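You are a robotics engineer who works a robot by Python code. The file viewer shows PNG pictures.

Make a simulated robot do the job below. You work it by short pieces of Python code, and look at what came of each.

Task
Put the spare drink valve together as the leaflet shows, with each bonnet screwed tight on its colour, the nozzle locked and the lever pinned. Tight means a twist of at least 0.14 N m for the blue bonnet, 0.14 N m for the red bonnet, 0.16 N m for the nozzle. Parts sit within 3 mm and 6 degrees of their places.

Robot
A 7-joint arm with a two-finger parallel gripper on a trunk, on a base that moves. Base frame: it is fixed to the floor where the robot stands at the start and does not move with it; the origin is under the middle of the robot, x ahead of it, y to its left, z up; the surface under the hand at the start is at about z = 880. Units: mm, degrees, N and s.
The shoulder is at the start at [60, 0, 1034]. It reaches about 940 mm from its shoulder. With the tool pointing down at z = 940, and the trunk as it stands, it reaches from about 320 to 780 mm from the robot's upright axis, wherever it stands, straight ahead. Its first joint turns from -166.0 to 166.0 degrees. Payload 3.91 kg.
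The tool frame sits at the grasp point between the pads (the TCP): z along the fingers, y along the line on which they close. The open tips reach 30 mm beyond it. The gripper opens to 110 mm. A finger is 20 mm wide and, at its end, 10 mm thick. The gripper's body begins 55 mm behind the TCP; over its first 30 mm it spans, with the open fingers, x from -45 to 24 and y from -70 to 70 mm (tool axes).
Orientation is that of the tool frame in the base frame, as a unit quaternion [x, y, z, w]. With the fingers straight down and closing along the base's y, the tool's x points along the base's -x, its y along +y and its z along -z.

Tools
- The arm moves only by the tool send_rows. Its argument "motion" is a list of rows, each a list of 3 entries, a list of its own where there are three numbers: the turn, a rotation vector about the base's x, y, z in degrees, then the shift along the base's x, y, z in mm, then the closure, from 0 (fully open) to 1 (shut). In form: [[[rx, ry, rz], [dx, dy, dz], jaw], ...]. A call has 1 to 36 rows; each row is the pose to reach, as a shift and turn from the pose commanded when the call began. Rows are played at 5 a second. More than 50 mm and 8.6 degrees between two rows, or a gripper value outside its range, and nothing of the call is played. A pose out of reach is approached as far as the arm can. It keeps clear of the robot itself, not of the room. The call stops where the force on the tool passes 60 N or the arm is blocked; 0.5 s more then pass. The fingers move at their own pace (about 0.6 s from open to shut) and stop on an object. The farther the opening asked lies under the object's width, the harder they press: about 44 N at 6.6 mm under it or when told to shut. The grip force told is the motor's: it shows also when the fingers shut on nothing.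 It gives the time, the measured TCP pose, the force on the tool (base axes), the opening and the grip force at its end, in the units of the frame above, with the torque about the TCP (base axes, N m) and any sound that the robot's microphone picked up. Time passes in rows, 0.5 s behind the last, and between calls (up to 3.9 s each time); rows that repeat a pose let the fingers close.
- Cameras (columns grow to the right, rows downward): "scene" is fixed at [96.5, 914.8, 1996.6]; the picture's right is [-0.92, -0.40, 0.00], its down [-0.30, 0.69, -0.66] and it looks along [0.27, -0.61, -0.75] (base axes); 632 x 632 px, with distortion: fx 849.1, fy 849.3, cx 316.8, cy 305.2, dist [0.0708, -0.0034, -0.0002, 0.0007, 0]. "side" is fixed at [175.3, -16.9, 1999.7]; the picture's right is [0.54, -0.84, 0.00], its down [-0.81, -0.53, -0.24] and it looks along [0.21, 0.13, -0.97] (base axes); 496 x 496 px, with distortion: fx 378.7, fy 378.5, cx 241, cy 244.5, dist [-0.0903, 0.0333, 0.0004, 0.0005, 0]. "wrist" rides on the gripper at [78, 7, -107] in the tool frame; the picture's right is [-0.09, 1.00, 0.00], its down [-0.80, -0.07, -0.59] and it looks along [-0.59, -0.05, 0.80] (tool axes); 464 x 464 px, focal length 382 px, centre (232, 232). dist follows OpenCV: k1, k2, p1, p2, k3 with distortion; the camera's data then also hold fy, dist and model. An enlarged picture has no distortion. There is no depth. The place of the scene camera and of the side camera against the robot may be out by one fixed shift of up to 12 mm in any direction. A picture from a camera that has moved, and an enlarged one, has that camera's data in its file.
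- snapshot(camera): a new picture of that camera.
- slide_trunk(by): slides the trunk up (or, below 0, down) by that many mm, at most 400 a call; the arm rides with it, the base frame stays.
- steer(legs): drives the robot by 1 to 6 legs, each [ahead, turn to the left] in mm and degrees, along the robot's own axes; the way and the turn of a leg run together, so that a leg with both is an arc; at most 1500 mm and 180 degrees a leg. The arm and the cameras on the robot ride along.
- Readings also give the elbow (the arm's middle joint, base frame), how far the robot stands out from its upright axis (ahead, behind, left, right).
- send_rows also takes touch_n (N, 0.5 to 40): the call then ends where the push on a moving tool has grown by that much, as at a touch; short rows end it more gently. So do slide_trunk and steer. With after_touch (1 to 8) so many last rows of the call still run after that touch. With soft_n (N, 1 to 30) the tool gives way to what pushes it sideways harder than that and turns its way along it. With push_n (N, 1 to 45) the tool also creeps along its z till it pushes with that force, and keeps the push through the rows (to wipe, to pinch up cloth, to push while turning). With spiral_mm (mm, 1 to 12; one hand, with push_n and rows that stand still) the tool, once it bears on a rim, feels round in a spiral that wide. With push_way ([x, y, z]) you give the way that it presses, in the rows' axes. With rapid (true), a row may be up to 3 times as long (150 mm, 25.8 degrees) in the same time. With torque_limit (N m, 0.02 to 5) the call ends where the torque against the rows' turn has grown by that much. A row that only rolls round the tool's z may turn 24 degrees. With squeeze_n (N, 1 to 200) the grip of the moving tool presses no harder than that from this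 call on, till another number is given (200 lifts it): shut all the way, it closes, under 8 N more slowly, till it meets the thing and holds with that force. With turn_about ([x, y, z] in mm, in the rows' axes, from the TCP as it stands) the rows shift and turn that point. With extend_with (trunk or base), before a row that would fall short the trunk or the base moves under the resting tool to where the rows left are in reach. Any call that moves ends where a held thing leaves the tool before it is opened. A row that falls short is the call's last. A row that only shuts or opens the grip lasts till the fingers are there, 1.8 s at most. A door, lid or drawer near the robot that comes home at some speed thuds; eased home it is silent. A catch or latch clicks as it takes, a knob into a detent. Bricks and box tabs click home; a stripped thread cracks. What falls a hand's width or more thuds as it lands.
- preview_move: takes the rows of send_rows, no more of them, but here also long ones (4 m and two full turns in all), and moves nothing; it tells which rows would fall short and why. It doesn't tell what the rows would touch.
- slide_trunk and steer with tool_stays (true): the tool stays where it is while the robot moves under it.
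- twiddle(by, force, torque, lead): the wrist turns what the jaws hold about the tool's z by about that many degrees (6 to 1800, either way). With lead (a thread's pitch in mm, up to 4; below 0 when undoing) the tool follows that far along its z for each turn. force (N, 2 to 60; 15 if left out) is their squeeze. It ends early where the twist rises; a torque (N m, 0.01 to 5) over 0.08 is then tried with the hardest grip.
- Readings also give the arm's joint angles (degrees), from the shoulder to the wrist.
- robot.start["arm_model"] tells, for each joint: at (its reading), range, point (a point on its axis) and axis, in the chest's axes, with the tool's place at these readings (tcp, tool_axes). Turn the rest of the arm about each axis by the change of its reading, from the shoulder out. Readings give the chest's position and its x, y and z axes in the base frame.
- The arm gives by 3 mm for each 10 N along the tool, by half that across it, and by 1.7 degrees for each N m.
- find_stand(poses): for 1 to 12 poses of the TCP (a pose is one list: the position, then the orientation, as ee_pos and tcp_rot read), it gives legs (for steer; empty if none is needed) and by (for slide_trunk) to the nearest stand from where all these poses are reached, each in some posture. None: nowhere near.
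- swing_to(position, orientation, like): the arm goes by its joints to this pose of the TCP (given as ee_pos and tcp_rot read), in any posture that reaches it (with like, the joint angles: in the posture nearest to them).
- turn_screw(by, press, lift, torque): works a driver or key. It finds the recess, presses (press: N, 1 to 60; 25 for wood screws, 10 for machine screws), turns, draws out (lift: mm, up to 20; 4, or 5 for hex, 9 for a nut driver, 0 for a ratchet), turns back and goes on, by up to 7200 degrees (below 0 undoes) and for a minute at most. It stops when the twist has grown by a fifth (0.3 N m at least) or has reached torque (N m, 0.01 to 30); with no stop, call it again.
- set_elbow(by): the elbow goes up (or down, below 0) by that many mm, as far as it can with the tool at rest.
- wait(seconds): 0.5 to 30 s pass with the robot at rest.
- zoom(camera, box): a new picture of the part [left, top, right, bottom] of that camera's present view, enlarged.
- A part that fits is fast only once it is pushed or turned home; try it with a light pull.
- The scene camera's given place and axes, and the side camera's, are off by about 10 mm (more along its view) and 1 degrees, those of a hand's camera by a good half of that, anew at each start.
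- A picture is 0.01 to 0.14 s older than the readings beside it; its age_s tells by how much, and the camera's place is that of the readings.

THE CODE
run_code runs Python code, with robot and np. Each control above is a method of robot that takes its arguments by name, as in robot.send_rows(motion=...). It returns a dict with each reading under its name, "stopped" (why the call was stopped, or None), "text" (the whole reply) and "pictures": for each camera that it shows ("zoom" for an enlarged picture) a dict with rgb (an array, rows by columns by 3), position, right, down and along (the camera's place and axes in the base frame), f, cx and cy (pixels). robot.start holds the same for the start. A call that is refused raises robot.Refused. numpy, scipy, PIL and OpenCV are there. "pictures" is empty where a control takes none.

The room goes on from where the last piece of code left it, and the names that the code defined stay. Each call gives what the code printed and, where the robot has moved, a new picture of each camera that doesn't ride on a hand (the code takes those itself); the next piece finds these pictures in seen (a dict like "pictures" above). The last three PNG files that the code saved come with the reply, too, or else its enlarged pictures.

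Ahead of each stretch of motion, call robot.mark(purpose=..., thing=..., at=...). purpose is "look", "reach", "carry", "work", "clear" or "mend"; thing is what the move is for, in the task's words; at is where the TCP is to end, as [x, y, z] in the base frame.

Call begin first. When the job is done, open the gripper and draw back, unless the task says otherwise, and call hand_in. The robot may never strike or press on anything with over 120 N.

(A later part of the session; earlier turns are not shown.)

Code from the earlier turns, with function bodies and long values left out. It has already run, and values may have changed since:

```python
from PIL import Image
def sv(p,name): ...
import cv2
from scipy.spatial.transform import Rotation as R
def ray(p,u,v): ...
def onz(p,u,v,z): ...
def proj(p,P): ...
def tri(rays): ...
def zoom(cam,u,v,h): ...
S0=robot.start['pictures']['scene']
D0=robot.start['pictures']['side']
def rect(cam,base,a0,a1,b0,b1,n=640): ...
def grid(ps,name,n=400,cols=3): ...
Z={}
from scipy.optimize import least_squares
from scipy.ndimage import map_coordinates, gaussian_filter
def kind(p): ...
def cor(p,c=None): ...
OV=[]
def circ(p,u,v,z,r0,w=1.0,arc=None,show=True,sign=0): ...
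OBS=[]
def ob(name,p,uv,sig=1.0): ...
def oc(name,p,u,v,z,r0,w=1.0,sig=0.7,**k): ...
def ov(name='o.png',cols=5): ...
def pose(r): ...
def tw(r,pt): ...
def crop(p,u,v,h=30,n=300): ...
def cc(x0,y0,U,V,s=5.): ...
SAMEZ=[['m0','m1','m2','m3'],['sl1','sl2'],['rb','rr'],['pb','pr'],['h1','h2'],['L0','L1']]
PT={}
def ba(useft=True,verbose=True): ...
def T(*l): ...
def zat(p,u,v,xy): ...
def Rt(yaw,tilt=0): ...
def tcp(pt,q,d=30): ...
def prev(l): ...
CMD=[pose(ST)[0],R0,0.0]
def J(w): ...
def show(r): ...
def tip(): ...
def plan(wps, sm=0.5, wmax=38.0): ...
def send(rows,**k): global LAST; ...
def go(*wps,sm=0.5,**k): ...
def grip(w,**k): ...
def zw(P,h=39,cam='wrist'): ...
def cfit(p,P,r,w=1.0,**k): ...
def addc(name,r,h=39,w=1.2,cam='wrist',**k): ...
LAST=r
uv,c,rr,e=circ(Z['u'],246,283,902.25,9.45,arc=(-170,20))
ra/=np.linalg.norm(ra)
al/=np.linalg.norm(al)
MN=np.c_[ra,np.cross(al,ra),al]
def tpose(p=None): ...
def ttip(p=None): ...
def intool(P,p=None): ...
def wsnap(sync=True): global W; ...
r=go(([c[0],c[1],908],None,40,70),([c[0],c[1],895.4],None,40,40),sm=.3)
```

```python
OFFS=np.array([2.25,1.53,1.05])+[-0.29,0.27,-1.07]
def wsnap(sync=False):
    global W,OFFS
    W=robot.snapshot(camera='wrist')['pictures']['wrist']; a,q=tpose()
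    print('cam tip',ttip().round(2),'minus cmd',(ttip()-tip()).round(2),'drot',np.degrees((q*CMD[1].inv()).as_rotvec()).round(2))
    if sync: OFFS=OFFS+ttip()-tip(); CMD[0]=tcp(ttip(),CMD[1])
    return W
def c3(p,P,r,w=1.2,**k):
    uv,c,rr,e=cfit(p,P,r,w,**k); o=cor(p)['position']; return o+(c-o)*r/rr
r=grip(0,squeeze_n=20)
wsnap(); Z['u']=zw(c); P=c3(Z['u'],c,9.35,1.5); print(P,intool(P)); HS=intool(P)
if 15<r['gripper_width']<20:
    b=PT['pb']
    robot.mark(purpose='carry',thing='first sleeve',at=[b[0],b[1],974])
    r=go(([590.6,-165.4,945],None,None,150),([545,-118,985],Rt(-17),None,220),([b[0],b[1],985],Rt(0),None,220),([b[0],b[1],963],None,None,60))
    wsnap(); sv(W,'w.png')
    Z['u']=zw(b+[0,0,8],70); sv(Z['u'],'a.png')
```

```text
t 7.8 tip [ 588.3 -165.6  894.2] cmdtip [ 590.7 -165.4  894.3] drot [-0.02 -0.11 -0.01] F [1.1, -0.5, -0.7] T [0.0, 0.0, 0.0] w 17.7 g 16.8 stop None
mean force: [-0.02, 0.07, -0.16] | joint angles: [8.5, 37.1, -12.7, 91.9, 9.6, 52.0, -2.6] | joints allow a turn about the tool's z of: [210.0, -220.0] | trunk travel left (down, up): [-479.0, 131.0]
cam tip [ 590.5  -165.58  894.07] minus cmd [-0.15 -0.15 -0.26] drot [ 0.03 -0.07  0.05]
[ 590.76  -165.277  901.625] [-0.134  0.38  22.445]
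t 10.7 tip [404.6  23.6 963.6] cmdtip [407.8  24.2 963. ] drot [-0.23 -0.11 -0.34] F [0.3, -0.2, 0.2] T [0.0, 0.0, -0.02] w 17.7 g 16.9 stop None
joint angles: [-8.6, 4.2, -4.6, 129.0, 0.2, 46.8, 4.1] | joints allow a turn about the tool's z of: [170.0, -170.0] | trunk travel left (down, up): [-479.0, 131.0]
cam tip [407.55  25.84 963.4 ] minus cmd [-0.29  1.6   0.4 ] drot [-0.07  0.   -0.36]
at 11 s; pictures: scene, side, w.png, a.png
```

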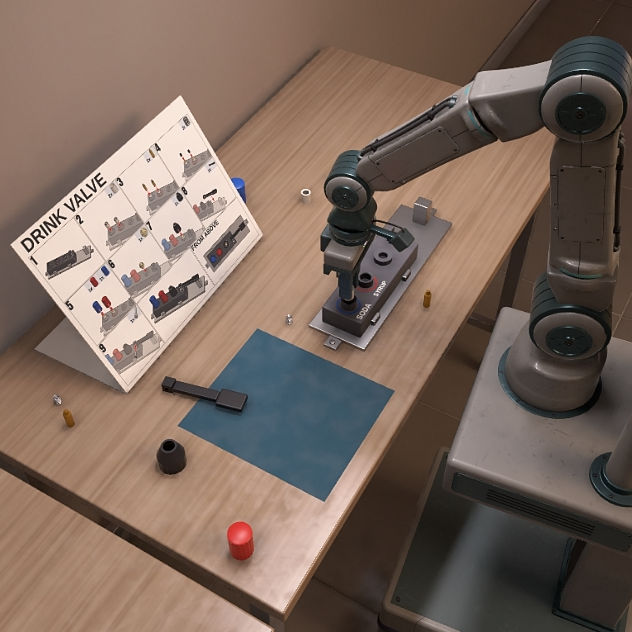

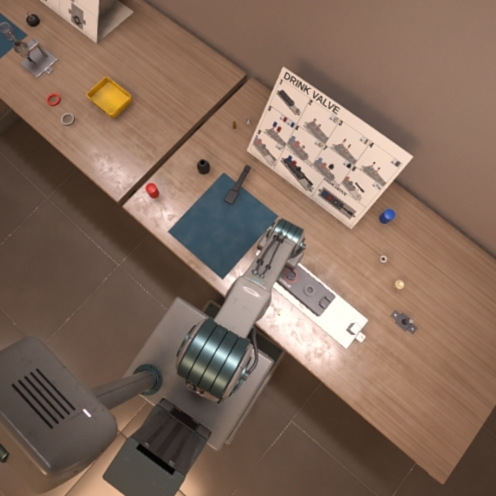

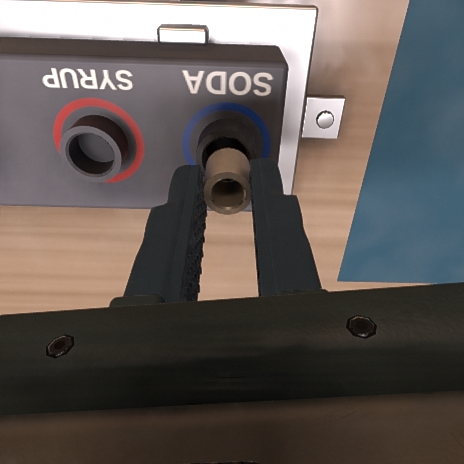

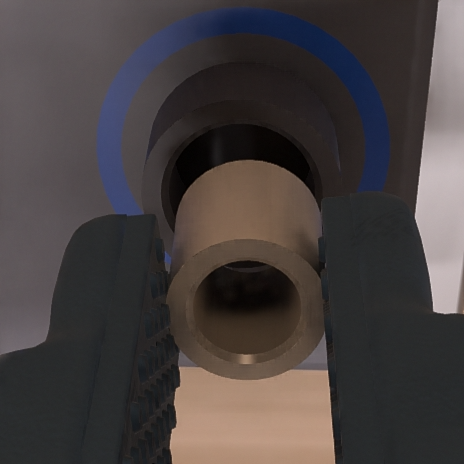

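```python
def zr(P,r,m=1.25,cam='wrist'):
    b={'wrist':W,'scene':S0,'side':D0}[cam]
    t=np.radians(np.arange(0,360,20)); uv=proj(cor(b),np.array(P)+r*np.c_[np.cos(t),np.sin(t),0*t])
    return zw(P,max(39,int(np.ptp(uv,axis=0).max()/2*m)),cam)
def locate(feats=(('rb',21.1,(90,270)),('rr',21.1,(70,290))),apply=True):
    global DT
    rays=[]
    for n,r0,arc in feats:
        p=zr(PT[n],r0,1.4); uv,c,rr,e=cfit(p,PT[n],r0,1.7,arc=arc,show=False); uv,c,rr,e=cfit(p,c,r0,1.0,arc=arc); o,d=ray(cor(p),*uv); rays.append((PT[n],d))
        print(n,(c-PT[n]).round(2),'r %.3f e %.3f'%(rr,e),'t by radius',(PT[n]-(o+(c-o)*r0/rr)).round(2))
        t1=PT[n]-(o+(c-o)*r0/rr)
    if len(rays)>1:
        o2,e=tri(rays); DT=o2-o
    else: DT=t1
    print('DT',DT.round(2),e,'true tip',(ttip()+DT).round(2),'minus cmd',(ttip()+DT-tip()).round(2))
    if apply: CMD[0]=tcp(ttip()+DT,CMD[1])
    return DT
locate(apply=False)
locate((('rb',21.1,(90,270)),('rr',21.1,(70,290)),('pr',10.85,None)))
a,q=tpose(); P=a+q.apply(HS); p=zr(P,12); P=c3(p,P,9.35); print('top',P+DT,intool(P))
Pb=c3(zr(P-[0,0,22],12),P-[0,0,22],9.35,.7,arc=(110,250)); print('bottom',Pb+DT,intool(Pb)); print(cfit(zr(P-[0,0,22],12),P-[0,0,22.08],9.35,.7,arc=(110,250))[1]+DT)
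p=zw(PT['m0']-DT); print(proj(cor(p),PT['m0']-DT)); OV.append(crop(p,*proj(cor(p),PT['m0']-DT)))
ov()
```

```text
rb [-1.04  1.27  0.  ] r 20.650 e 0.019 t by radius [-0.54 -1.07  3.66]
rr [-1.16  1.83  0.  ] r 20.587 e 0.018 t by radius [-0.45 -0.14  4.18]
DT [ 0.49 -1.2   1.5 ] [0.09, 0.09] true tip [408.03  24.64 964.91] minus cmd [0.2  0.4  1.91]
rb [-1.04  1.27  0.  ] r 20.650 e 0.018 t by radius [-0.54 -1.07  3.66]
rr [-1.17  1.84  0.  ] r 20.584 e 0.017 t by radius [-0.46 -0.13  4.21]
pr [-1.1   1.71  0.  ] r 10.686 e 0.017 t by radius [ 0.1  -0.66  2.37]
DT [ 0.58 -1.22  1.27] [0.08, 0.12, 0.07] true tip [408.12  24.62 964.68] minus cmd [0.29 0.38 1.68]
top [408.289  25.024 972.138] [-0.162  0.394 22.538]
bottom [408.288  25.069 951.116] [-0.163  0.464 43.559]
[408.819  25.006 950.058]
[231.527 231.979]
at 11 s; pictures: o.png
```

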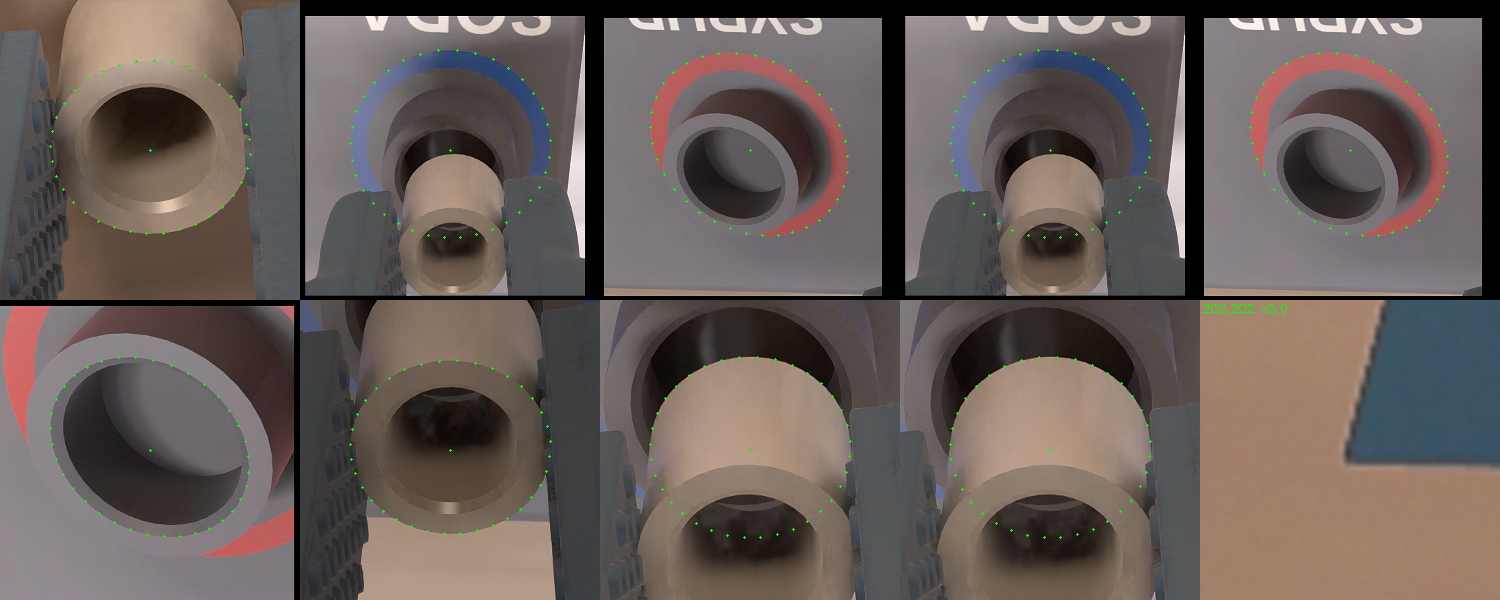

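```python
t=tip()+[-0.45,-0.8,0]
robot.mark(purpose='carry',thing='first sleeve',at=[t[0],t[1],972.6])
r=go(([t[0],t[1],960],None,None,20),([t[0],t[1],942.6],None,None,18),sm=.3,touch_n=4)
wsnap(); sv(zw(PT['pb'],90),'a.png')
RF=(('rb',20.8,(100,260)),('rr',20.8,(100,260)))
locate(RF); OV.clear()
```

```text
t 12.2 tip [405.2  22.9 955.8] cmdtip [405.1  23.  955.8] drot [-0.23 -0.11 -0.34] F [0.4, 0.0, -0.8] T [-0.02, 0.0, 0.02] w 17.7 g 16.2 stop stopped in row 5: the force on the tool changed by as much as was asked; the commanded pose now lies on the row's line, as far along as the tool got
joint angles: [-8.4, 4.8, -4.7, 129.6, 0.3, 45.5, 3.8] | joints allow a turn about the tool's z of: [170.0, -180.0] | trunk travel left (down, up): [-479.0, 131.0] | stopped in row 5: the force on the tool changed by as much as was asked; the commanded pose now lies on the row's line, as far along as the tool got
cam tip [406.02  24.87 956.41] minus cmd [0.92 1.87 0.61] drot [-0.15 -0.07 -0.34]
rb [-4.51 -0.27  0.  ] r 18.092 e 0.088 t by radius [-6.11  1.83 24.08]
rr [-4.51  0.37  0.  ] r 18.061 e 0.065 t by radius [-5.07 10.06 24.39]
DT [3.79 0.38 1.73] [0.04, 0.04] true tip [409.8   25.25 958.14] minus cmd [4.7  2.25 2.34]
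at 12 s; pictures: scene, side, a.png
```

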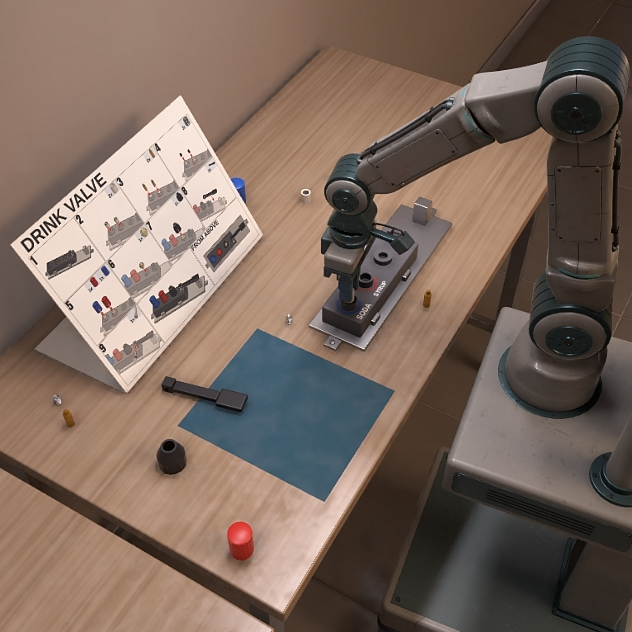

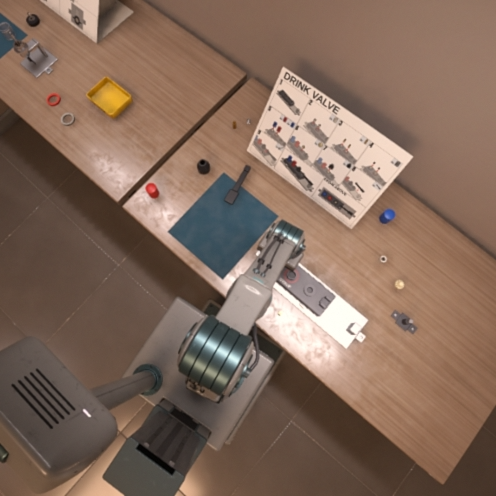

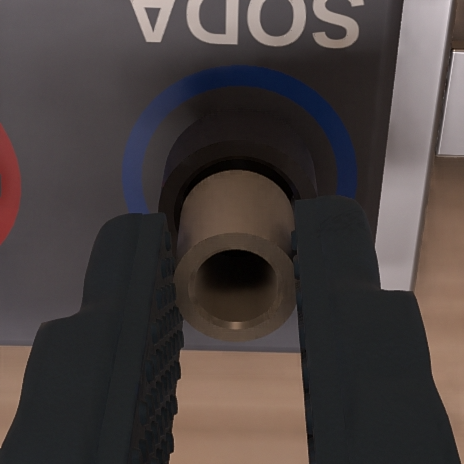

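```python
def coarse(n,arc):
    q=cor(W); im=W['rgb'].astype(float)+8; ch=np.log(im[...,2]/im[...,1]) if n=='rb' else np.log(im[...,0]/im[...,1])
    th=np.radians(np.linspace(*arc,40)); best=None
    for dx in np.arange(-6,6.1,.5):
        for dy in np.arange(-6,6.1,.5):
            s=0
            for r_,wt in ((20,1),(18,1),(21.8,-1),(16.2,-1)):
                uv=proj(q,PT[n]+[dx,dy,0]+r_*np.c_[np.cos(th),np.sin(th),0*th]); s+=wt*map_coordinates(ch,[uv[:,1]-.5,uv[:,0]-.5],order=1,mode='nearest').mean()
            if best is None or s>best[0]: best=(s,dx,dy)
    return PT[n]+[best[1],best[2],0]
def locate(feats=None,apply=True):
    global DT
    feats=feats or RF
    rays=[]; off=np.zeros(3)
    for n,r0,arc in feats:
        c=coarse(n,arc) if n in('rb','rr') else PT[n]+off
        p=zr(c,r0,1.3); uv,c,rr,e=cfit(p,c,r0,1.0,arc=arc); o,d=ray(cor(p),*uv); rays.append((PT[n],d)); off=c-PT[n]
        t1=PT[n]-(o+(c-o)*r0/rr)
        print(n,(c-PT[n]).round(2),'r %.3f e %.3f'%(rr,e),'t by radius',t1.round(2))
    if len(rays)>1:
        o2,e=tri(rays); DT=o2-o
    else: DT=t1
    print('DT',DT.round(2),e,'true tip',(ttip()+DT).round(2),'minus cmd',(ttip()+DT-tip()).round(2))
    if apply: CMD[0]=tcp(ttip()+DT,CMD[1])
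    return DT
locate()
def sleeve():
    a,q=tpose(); P=a+q.apply(HS); P=c3(zr(P,12),P,9.35); print('top',P+DT,intool(P))
    Pb=cfit(zr(P-[0,0,21.1],12),P-[0,0,21.1],9.35,.7,arc=(110,250))[1]; print('bottom',Pb+DT,intool(Pb)); return Pb+DT
Pb=sleeve()
print(cfit(zr(PT['pb']-DT,14),PT['pb']-DT,10.77,.5,arc=(110,250))[1]+DT)
ov()
```

```text
rb [-2.51  1.48  0.  ] r 20.608 e 0.018 t by radius [ 1.83 -1.4   1.5 ]
rr [-2.6   2.11  0.  ] r 20.544 e 0.017 t by radius [ 1.79 -1.28  2.  ]
DT [ 1.85 -1.4   1.65] [0.08, 0.08] true tip [407.86  23.47 958.06] minus cmd [-1.94 -1.78 -0.08]
top [408.211  23.852 965.217] [-0.354  0.367 22.844]
bottom [408.114  23.884 944.117] [-0.232  0.455 43.944]
[407.975  24.151 942.147]
at 12 s; pictures: o.png
```

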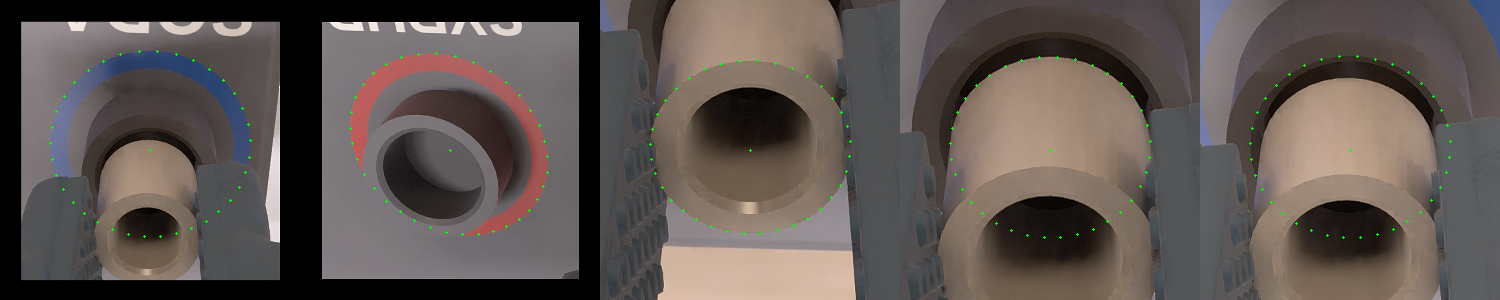

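```python
p=zw(PT['pb']+[0,0,8],25,'scene'); im=(255*(p['rgb']/255.)**.6).astype('u1'); im2=im.copy()
def dc(im,p,P,r,col=(0,255,0),step=10):
    t=np.radians(np.arange(0,360,step))
    for a in proj(cor(p),np.array(P)+r*np.c_[np.cos(t),np.sin(t),0*t]): cv2.circle(im,tuple(np.round(a-.5).astype(int)),1,col,-1)
dc(im2,p,Pb,9.35); dc(im2,p,PT['pb'],13.44,(255,255,0))
Image.fromarray(np.hstack([im,im2])).save('a.png'); print(p['f'])
```

```text
10736.9
at 12 s; pictures: a.png
```

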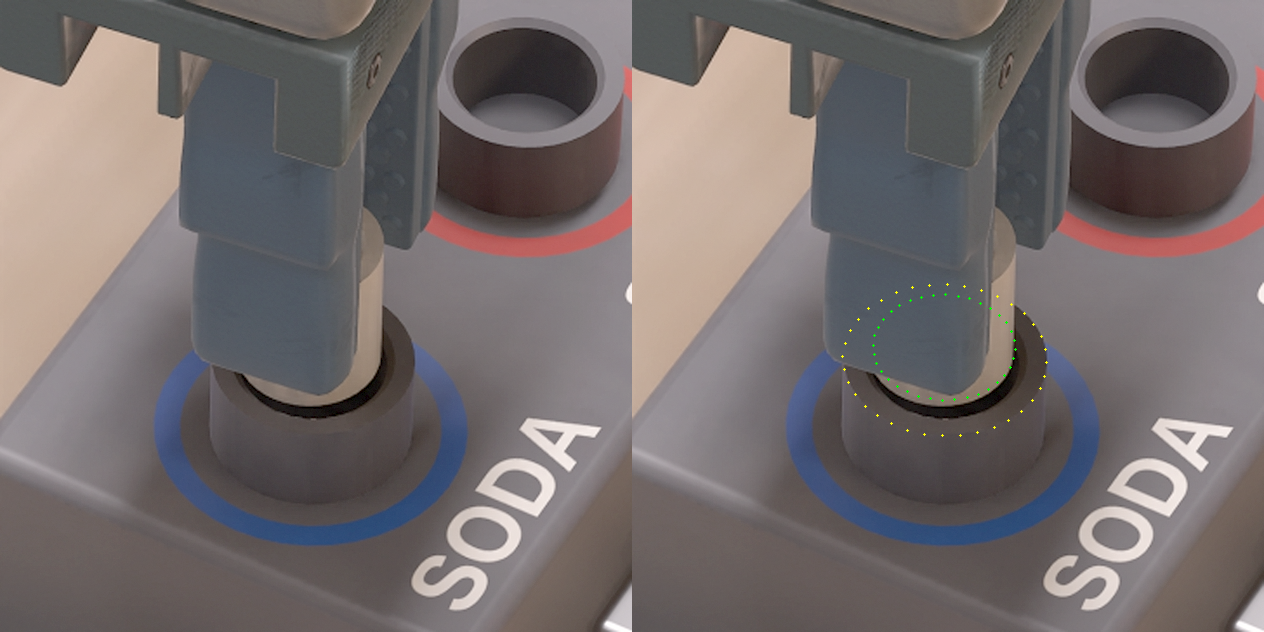

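```python
uv,c,rr,e=cfit(p,Pb+[.6,0,-1.2],9.45,.8,arc=(115,175)); print(c,rr,e)
def circ2(p,P,r,arcs,w=.8,fix=True,show=True,sign=0):
    q=cor(p); c=np.array(P,float); z=c[2]; g=gaussian_filter(p['rgb'].astype(float),(1,1,0))
    th=np.radians(np.concatenate([np.arange(a,b,2.) for a,b in arcs]))
    for ww in [w,w*.7,w*.5]:
        rs=r+np.linspace(-ww,ww,41)
        X=np.stack([c[0]+np.outer(np.cos(th),rs),c[1]+np.outer(np.sin(th),rs),np.full((len(th),41),z)],-1).reshape(-1,3); uv=proj(q,X)
        I=np.stack([map_coordinates(g[...,k],[uv[:,1]-.5,uv[:,0]-.5],order=3,mode='nearest') for k in range(3)],-1).reshape(len(th),41,3)
        G=np.linalg.norm(np.gradient(I,axis=1),axis=2) if sign==0 else sign*np.gradient(I.sum(2),axis=1); k=G.argmax(1)
        E=np.c_[c[0]+np.cos(th)*rs[k],c[1]+np.sin(th)*rs[k]]
        s=least_squares(lambda x:np.hypot(E[:,0]-x[0],E[:,1]-x[1])-r,c[:2],loss='cauchy',f_scale=.15*ww); c[:2]=s.x
    if show:
        im=(255*(p['rgb']/255.)**.7).astype('u1'); dc(im,p,c,r); u,v=proj(q,c); h=int(abs(proj(q,c+r*q['right'])[0]-u)*1.5); OV.append(crop(dict(rgb=im),u,v,h))
    return c,ray(q,*proj(q,c)),float(np.median(np.abs(s.fun)))
c1,r1,e1=circ2(p,Pb+[.6,0,-1.2],9.45,[(50,90),(125,190)]); 
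pw=zr(Pb-DT,12); c2,r2,e2=circ2(pw,Pb-DT+[.8,0,-1.5],9.45,[(110,250)])
print(c1,e1,c2+DT,e2); X,e=tri([r1,(r2[0]+DT,r2[1])]); print(X,e,intool(X-DT)); ov()
```

```text
[408.695  23.789 942.917] 9.61972362176575 0.012686394628770081
[408.559  23.916 942.917] 0.016385447860955082 [408.813  23.791 942.617] 0.017430049067937325
[408.639  23.819 942.842] [0.06, 0.06] [-0.755  0.396 45.219]
at 12 s; pictures: o.png
```

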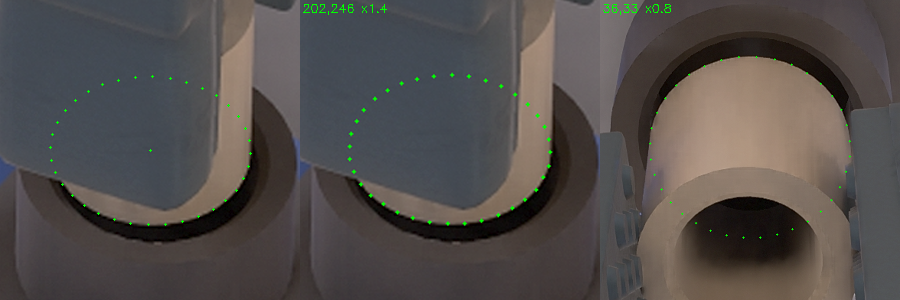

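```python
t=tip()+[-0.8,0.42,0]
r=go(([t[0],t[1],t[2]],None,None,5),([t[0],t[1],943.5],None,None,15),sm=.25,touch_n=7)
wsnap(); sv(zw(PT['pb'],90),'a.png'); locate(); OV.clear()
```

```text
t 14.0 tip [406.1  24.4 943.1] cmdtip [407.1  23.9 943.5] drot [-0.23  0.   -0.34] F [-2.5, -1.5, 4.3] T [-0.02, 0.05, -0.03] w 17.7 g 17.3 stop None
joint angles: [-8.4, 6.5, -4.6, 130.5, 0.4, 43.1, 3.9] | joints allow a turn about the tool's z of: [170.0, -180.0] | trunk travel left (down, up): [-479.0, 131.0]
cam tip [405.54  24.52 942.05] minus cmd [-1.52  0.63 -1.45] drot [-0.18  0.05 -0.26]
rb [-3.    0.58  0.  ] r 20.488 e 0.017 t by radius [ 1.89 -0.44  2.23]
rr [-2.96  1.54  0.  ] r 20.416 e 0.017 t by radius [ 1.74 -0.28  2.76]
DT [ 1.86 -0.44  2.39] [0.04, 0.04] true tip [407.4   24.08 944.44] minus cmd [0.34 0.2  0.94]
at 14 s; pictures: scene, side, a.png
```

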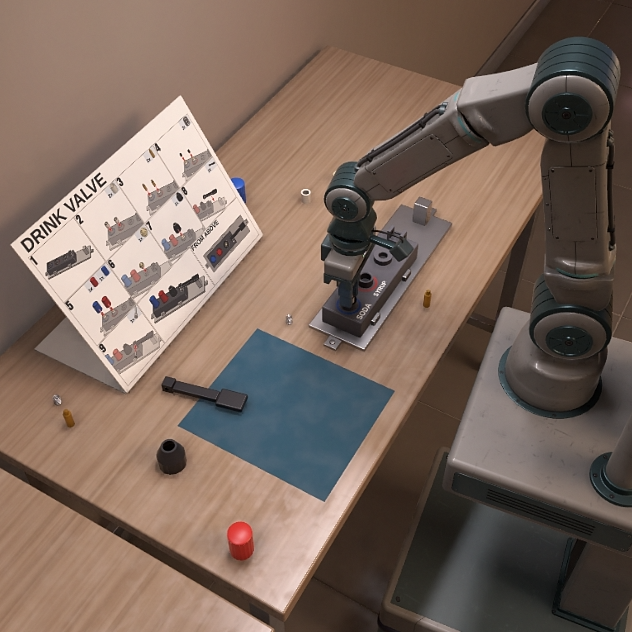

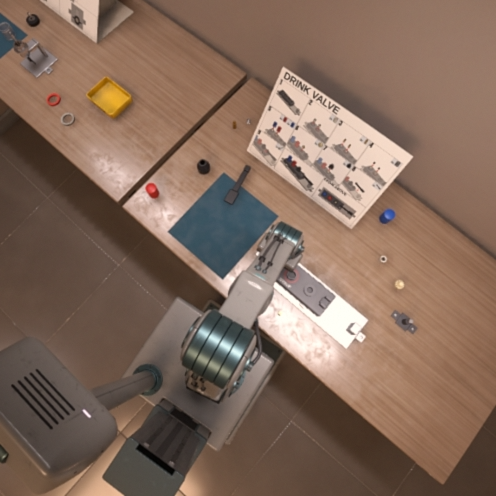

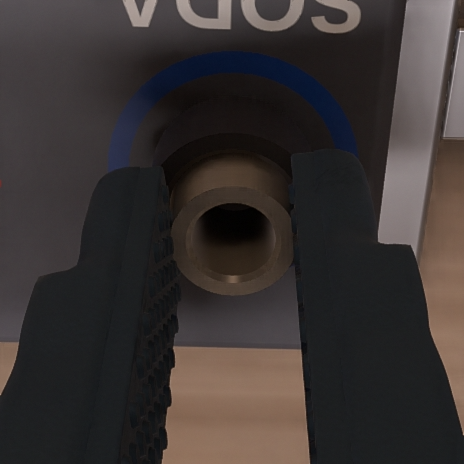

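```python
t=tip(); c=PT['sl2']
robot.mark(purpose='clear',thing='first sleeve',at=[t[0],t[1],t[2]+30])
grip(36)
robot.mark(purpose='reach',thing='second sleeve',at=[c[0],c[1],926])
r=go(([t[0],t[1],990],None,36,120),([c[0]-20,c[1]+25,975],Rt(-20),40,230),([c[0],c[1],945],Rt(-22),40,150),([c[0],c[1],909],None,40,90))
wsnap(); sv(W,'w.png'); P=c3(zr(c,13),c,9.45,2); print(P,intool(P),P-ttip())
p=zw(PT['pb']+[0,0,8],30,'scene'); print(cfit(p,[*PT['pb'][:2],949.9],9.45)); ov()
```

```text
t 15.1 tip [406.2  24.5 943. ] cmdtip [407.4  24.1 944.4] drot [-0.23 -0.11 -0.34] F [-0.3, 0.0, 0.2] T [0.03, -0.01, 0.01] w 35.6 g 0.0 stop None
mean force: [-0.07, -0.36, -0.15] | joint angles: [-8.4, 6.3, -4.6, 130.7, 0.5, 43.0, 3.8] | joints allow a turn about the tool's z of: [170.0, -180.0] | trunk travel left (down, up): [-479.0, 131.0]
t 18.3 tip [ 599.3 -240.   904.2] cmdtip [ 599.9 -240.1  909. ] drot [-0.02 -0.11  0.21] F [0.6, 0.9, -0.7] T [0.0, 0.01, 0.01] w 39.1 g 0.1 stop None
joint angles: [15.4, 41.2, -13.6, 82.4, 10.7, 57.5, -9.7] | joints allow a turn about the tool's z of: [210.0, -200.0] | trunk travel left (down, up): [-479.0, 131.0]
cam tip [ 599.26 -241.33  903.96] minus cmd [-0.59 -1.2  -5.04] drot [ 0.15 -0.04  0.27]
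[ 611.092 -249.658  875.754] [-14.082  -3.424  58.192] [ 11.833  -8.323 -28.205]
(array([312.09 , 317.883]), array([408.237,  24.048, 949.9  ]), np.float64(9.46506866892369), 0.008445181316231776)
at 18 s; pictures: scene, side, w.png, o.png
```

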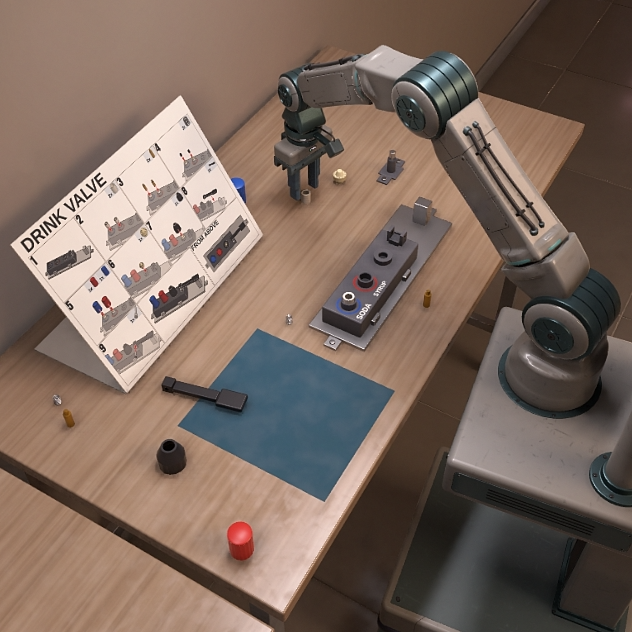

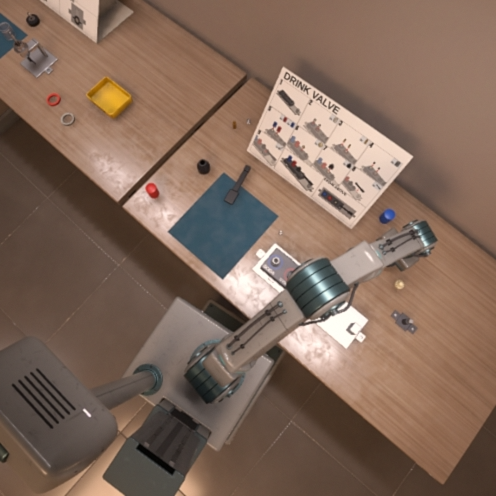

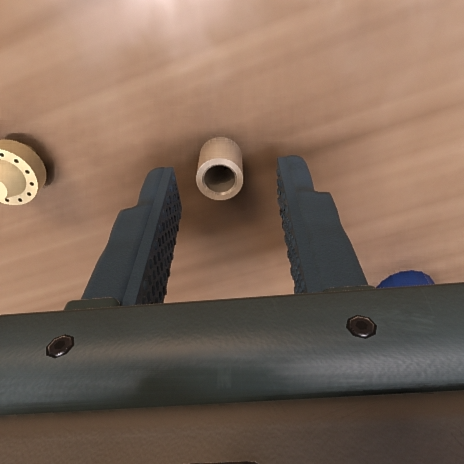

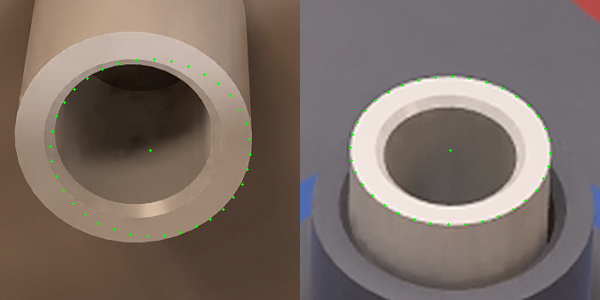

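```python
def hough(p,P,r,rng=3.,arcs=((0,360),),dr=(0,),st=.25):
    q=cor(p); g=gaussian_filter(p['rgb'].astype(float),(1.5,1.5,0)); g=np.log(g+15)
    th=np.radians(np.concatenate([np.arange(a,b,6.) for a,b in arcs])); U=np.c_[np.cos(th),np.sin(th),0*th]
    d=np.arange(-rng,rng+.01,st); D=np.stack(np.meshgrid(d,d,[0.]),-1).reshape(-1,1,3); best=(-1,)
    for k in dr:
        I=[]
        for s in (-st,st):
            uv=proj(q,(np.array(P)+D+(r+k+s)*U).reshape(-1,3)); I.append(np.stack([map_coordinates(g[...,j],[uv[:,1]-.5,uv[:,0]-.5],order=1,mode='nearest') for j in range(3)],-1))
        sc=np.sqrt(np.linalg.norm(I[0]-I[1],axis=1)).reshape(len(D),-1).mean(1); i=sc.argmax()
        if sc[i]>best[0]: best=(sc[i],np.array(P)+D[i,0],r+k)
    return best[1],best[2]
def find(P,r,arc=None,rng=3.,w=.4):
    p=zr(P,r+rng); c,r1=hough(p,P,r,rng,(arc or (0,360),),dr=(-.025*r,0,.025*r)); uv,c,rr,e=cfit(p,c,r1,w,arc=arc); o=cor(p)['position']
    X=o+(c-o)*r/rr; print('find: at z',c.round(2),'r %.3f e %.3f'%(rr,e),'by radius',X.round(2),'rel tip',(X-ttip()).round(2)); return X
P=find(c,9.45); ov()
```

```text
find: at z [ 597.08 -243.34  902.25] r 9.344 e 0.010 by radius [ 597.79 -243.76  900.72] rel tip [-1.46 -2.43 -3.24]
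at 18 s; pictures: o.png
```

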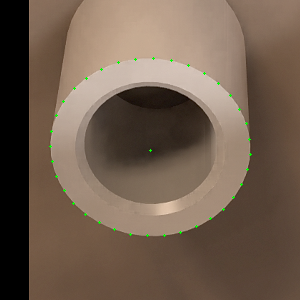

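```python
t=tip()+(P-ttip())+[0,0,-6.5]
r=go((t+[0,0,6],None,None,25),(t,None,None,30),sm=.25)
r=grip(0,squeeze_n=20)
wsnap(); a,q=tpose(); P=find(a+q.apply([0,.4,23.5]),9.45,rng=1.5); HS=intool(P); print(HS)
if 15<r['gripper_width']<20:
    b=PT['pr']; t=tip()
    robot.mark(purpose='carry',thing='second sleeve',at=[b[0],b[1],974])
    b=b+[HS[0],-HS[1],0]
    r=go(([t[0],t[1],950],None,None,150),([555,-195,992],Rt(-17),None,220),([b[0],b[1],987],Rt(0),None,220),([b[0],b[1],962],None,None,60))
    wsnap(); sv(W,'w.png')
    locate()
    def sleeve():
        a,q=tpose(); P=a+q.apply(HS); P=c3(zr(P,12),P,9.45,.6); print('top',P+DT,intool(P))
        c2,r2,e2=circ2(zr(P-[0,0,21.1],12),P-[0,0,21.1],9.45,[(110,250)]); 
        c1,r1,e1=circ2(zw(c2+DT,30,'scene'),c2+DT,9.45,[(50,90),(125,190)]); 
        X,e=tri([r1,(r2[0]+DT,r2[1])]); print('bottom',c2+DT,'tri',X,e); return X
    Pb=sleeve(); print(PT['pr']-Pb); ov()
```

```text
t 19.3 tip [ 597.3 -243.2  895.9] cmdtip [ 598.4 -242.6  899.3] drot [-0.02 -0.11  0.21] F [-0.2, 0.1, -0.4] T [-0.01, -0.01, -0.01] w 39.1 g 0.1 stop None
joint angles: [15.7, 41.7, -13.4, 82.9, 10.8, 56.5, -10.1] | joints allow a turn about the tool's z of: [210.0, -200.0] | trunk travel left (down, up): [-479.0, 131.0]
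t 20.9 tip [ 598.  -242.1  896.1] cmdtip [ 598.4 -242.6  899.3] drot [-0.02 -0.11  0.21] F [0.1, -0.4, 1.8] T [-0.02, -0.03, 0.0] w 17.9 g 17.1 stop None
mean force: [0.06, -0.12, 0.05] | joint angles: [15.7, 41.8, -13.4, 83.0, 10.8, 56.5, -10.0] | joints allow a turn about the tool's z of: [210.0, -200.0] | trunk travel left (down, up): [-479.0, 131.0]
cam tip [ 598.74 -241.82  895.44] minus cmd [ 0.35  0.74 -3.82] drot [ 0.16 -0.03  0.25]
find: at z [ 598.52 -241.31  901.94] r 9.347 e 0.015 by radius [ 599.23 -241.69  900.54] rel tip [0.5  0.13 5.1 ]
[-0.411  0.319 24.899]
t 24.0 tip [395.7 -35.7 959.9] cmdtip [399.7 -35.1 962. ] drot [0.23 0.23 0.  ] F [-0.9, -0.1, -0.1] T [-0.02, -0.02, -0.01] w 17.9 g 16.4 stop None
joint angles: [-0.6, 3.9, -6.9, 130.4, 0.9, 45.9, -6.9] | joints allow a turn about the tool's z of: [180.0, -160.0] | trunk travel left (down, up): [-479.0, 131.0]
cam tip [399.46 -35.35 957.06] minus cmd [-0.22 -0.22 -4.94] drot [ 0.21  0.31 -0.05]
rb [-2.06 -1.75  0.  ] r 20.505 e 0.019 t by radius [0.92 1.04 2.33]
rr [-1.98 -0.82  0.  ] r 20.450 e 0.018 t by radius [0.76 0.96 2.77]
DT [0.81 0.96 2.6 ] [0.02, 0.02] true tip [400.28 -34.39 959.66] minus cmd [ 0.59  0.73 -2.34]
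top [400.923 -34.109 964.376] [-0.621  0.303 25.286]
bottom [400.739 -33.991 943.276] tri [400.671 -33.995 943.68 ] [0.12, 0.12]
[-0.576 -0.814 -1.534]
at 24 s; pictures: scene, side, w.png, o.png
```

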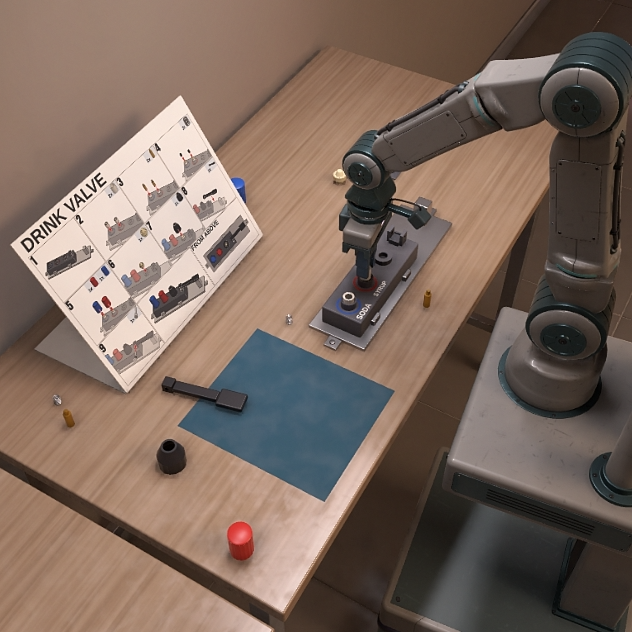

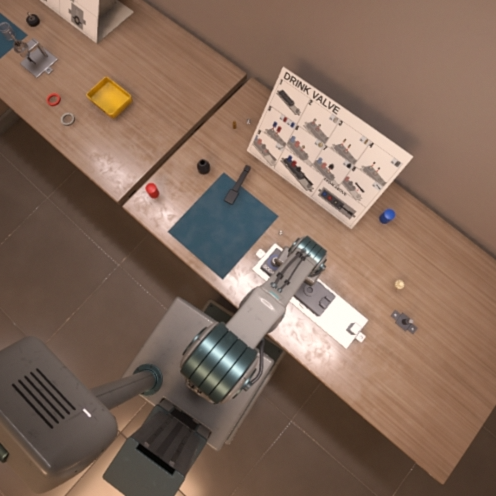

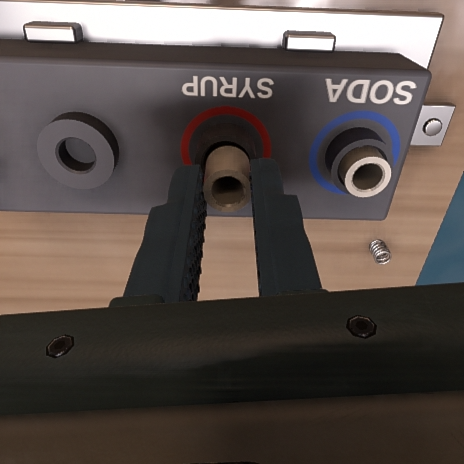

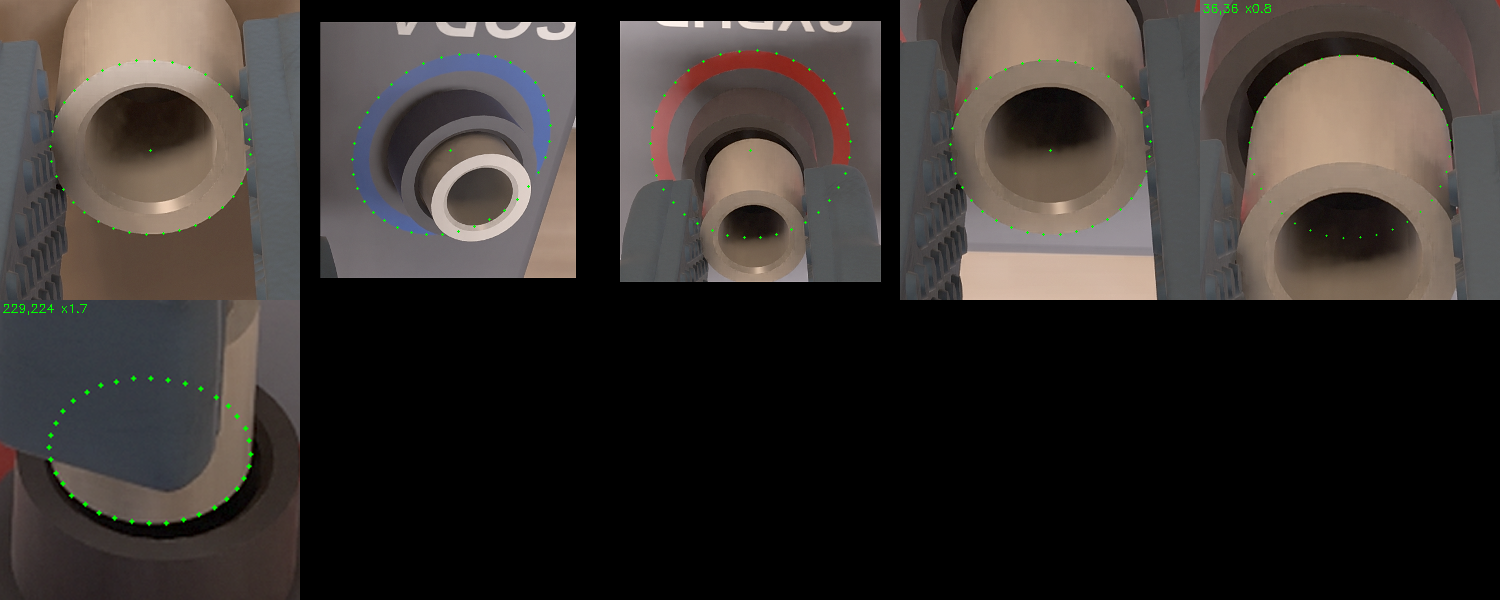

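```python
t=tip()+[-0.6,-0.75,0]
r=go((t,None,None,4),(t-[0,0,15.0],None,None,15),sm=.25,touch_n=7)
wsnap(); sv(zw(PT['pr'],90),'a.png'); locate(apply=False); OV.clear()
```

```text
t 25.8 tip [396.5 -36.5 943.5] cmdtip [399.7 -35.1 944.7] drot [0.34 0.23 0.11] F [-0.3, 1.4, 2.5] T [0.04, 0.03, 0.0] w 17.9 g 16.7 stop None
joint angles: [-0.3, 5.4, -7.0, 131.6, 1.4, 43.2, -7.7] | joints allow a turn about the tool's z of: [180.0, -170.0] | trunk travel left (down, up): [-479.0, 131.0]
cam tip [397.48 -35.46 943.17] minus cmd [-2.19 -0.31 -1.5 ] drot [0.34 0.22 0.02]
rb [-3.14 -0.49  0.  ] r 20.583 e 0.018 t by radius [ 2.29 -0.05  1.56]
rr [-3.14  0.29  0.  ] r 20.496 e 0.018 t by radius [ 2.06 -0.18  2.2 ]
DT [ 2.13 -0.19  1.96] [0.05, 0.05] true tip [399.61 -35.65 945.12] minus cmd [-0.07 -0.5   0.46]
at 26 s; pictures: scene, side, a.png
```

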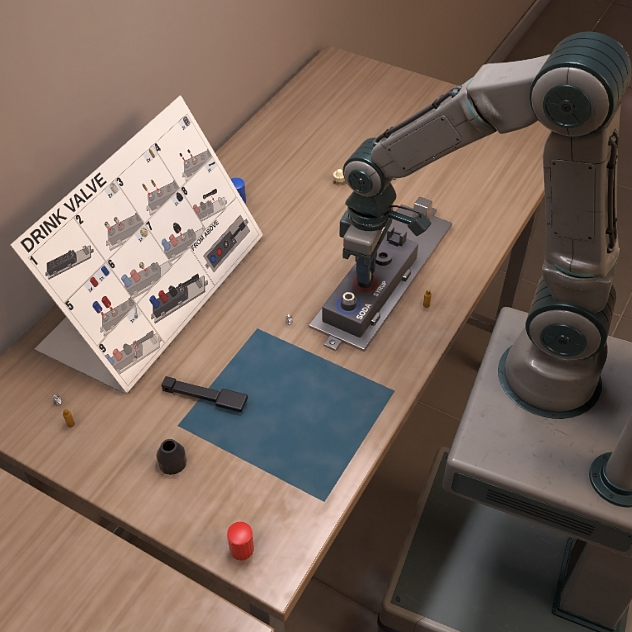

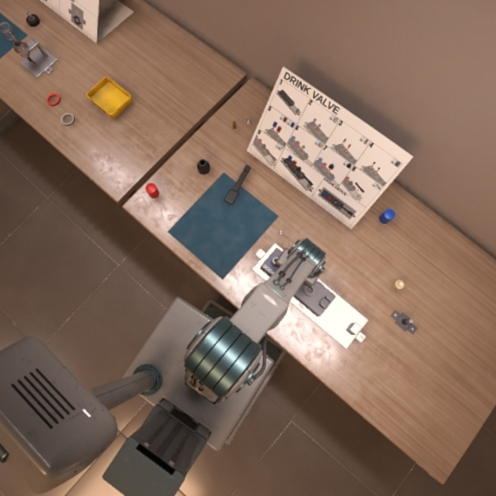

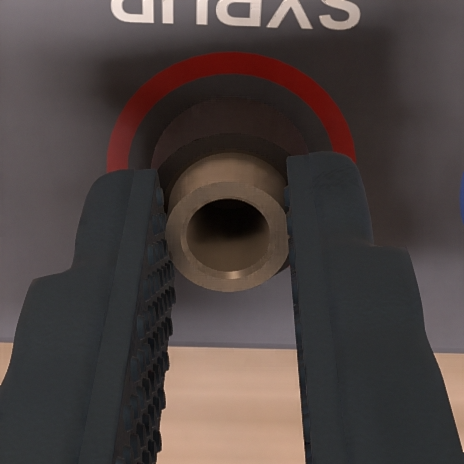

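```python
ZT=881.1
pA=np.array([296.0,-66.5,ZT]); pB=np.array([729.9,381.3,ZT])
ims=[]
for P in (pA,pB):
    p=zw(P+[0,0,19],20,'scene'); uv,c,rr,e=cfit(p,P,6,1.5,arc=(30,170) if P is pA else (70,210),show=False); print(c,rr,e); P[:]=c
    im=(255*(p['rgb']/255.)**.7).astype('u1'); dc(im,p,c,rr); dc(im,p,c+[0,0,28.8],rr); dc(im,p,c+[0,0,37.4],2.8); dc(im,p,c+[0,0,28.8],3.8); ims.append(im)
grid(ims,'a.png',632,2)
t=tip()
wp=(([t[0],t[1],975],None,36,100),([pA[0]+8,pA[1],970],Rt(-10,-10),34,160),([pA[0],pA[1],925],None,34,80))
print(robot.preview_move(motion=plan(wp+(([pA[0],pA[1],900],None,34,80),)))['text'])
```

```text
[295.99  -66.869 881.1  ] 6.006106320493719 0.016133389529769594
[730.218 381.115 881.1  ] 5.580986368372887 0.05372836039823961
every row is in reach
at 26 s; pictures: scene, side, a.png
```

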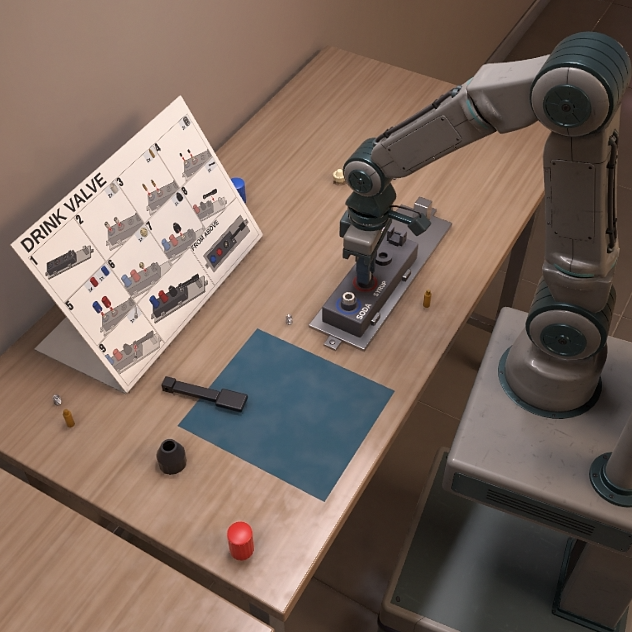

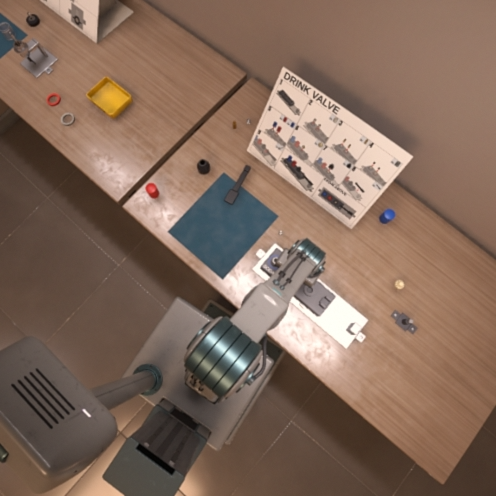

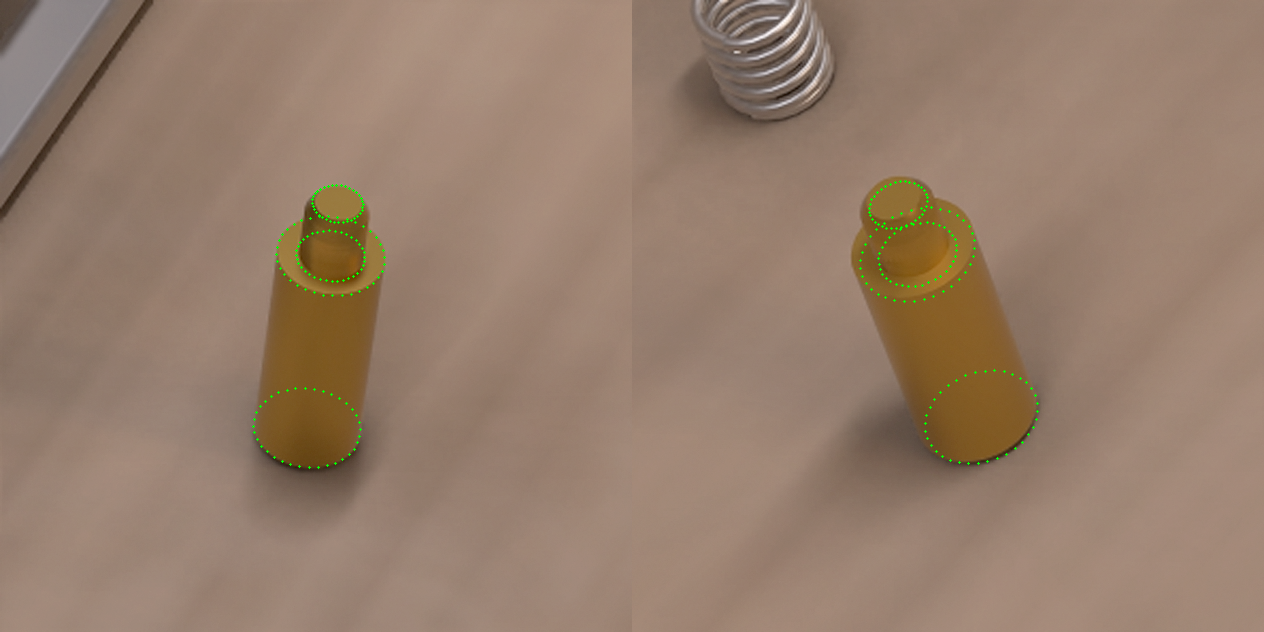

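```python
robot.mark(purpose='clear',thing='second sleeve',at=[t[0],t[1],t[2]+30])
grip(34)
robot.mark(purpose='reach',thing='first piston',at=[301,-68,934])
wp=(([t[0],t[1],978],None,34,100),([pA[0]+8,pA[1],972],Rt(-10,-10),34,160),([pA[0],pA[1],917],None,34,80))
r=go(*wp)
wsnap(); sv(W,'w.png'); P=find(pA+[0,0,28.8],5.95,arc=(60,300)); P2=find(P-[0,0,28.8],5.95,arc=(100,260),rng=1); ov()
sv(zw(P),'a.png')
```

```text
t 26.4 tip [398.4 -37.1 942.7] cmdtip [399.7 -35.1 944.7] drot [-0.11  0.   -0.11] F [-1.3, 0.0, 0.6] T [0.0, 0.02, 0.0] w 34.0 g 0.0 stop None
mean force: [-0.69, 1.14, 1.09] | joint angles: [-0.5, 5.5, -7.0, 131.8, 0.8, 42.8, -7.0] | joints allow a turn about the tool's z of: [180.0, -170.0] | trunk travel left (down, up): [-479.0, 131.0]
t 29.1 tip [293.2 -69.2 915.4] cmdtip [296.  -66.9 917. ] drot [0.17 0.01 0.08] F [0.3, 0.3, -0.7] T [0.0, -0.02, -0.02] w 34.0 g 0.0 stop None
joint angles: [4.2, 2.2, -11.5, 143.0, -0.5, 44.7, -5.5] | joints allow a turn about the tool's z of: [170.0, -160.0] | trunk travel left (down, up): [-479.0, 131.0]
cam tip [294.27 -69.12 915.61] minus cmd [-1.72 -2.26 -1.39] drot [ 0.17 -0.02  0.04]
find: at z [293.14 -67.95 909.9 ] r 5.945 e 0.006 by radius [293.18 -67.97 909.78] rel tip [-1.09  1.16 -5.83]
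find: at z [293.22 -67.86 880.98] r 5.945 e 0.009 by radius [293.26 -67.87 880.83] rel tip [ -1.01   1.25 -34.78]
at 29 s; pictures: scene, side, w.png, o.png, a.png
```

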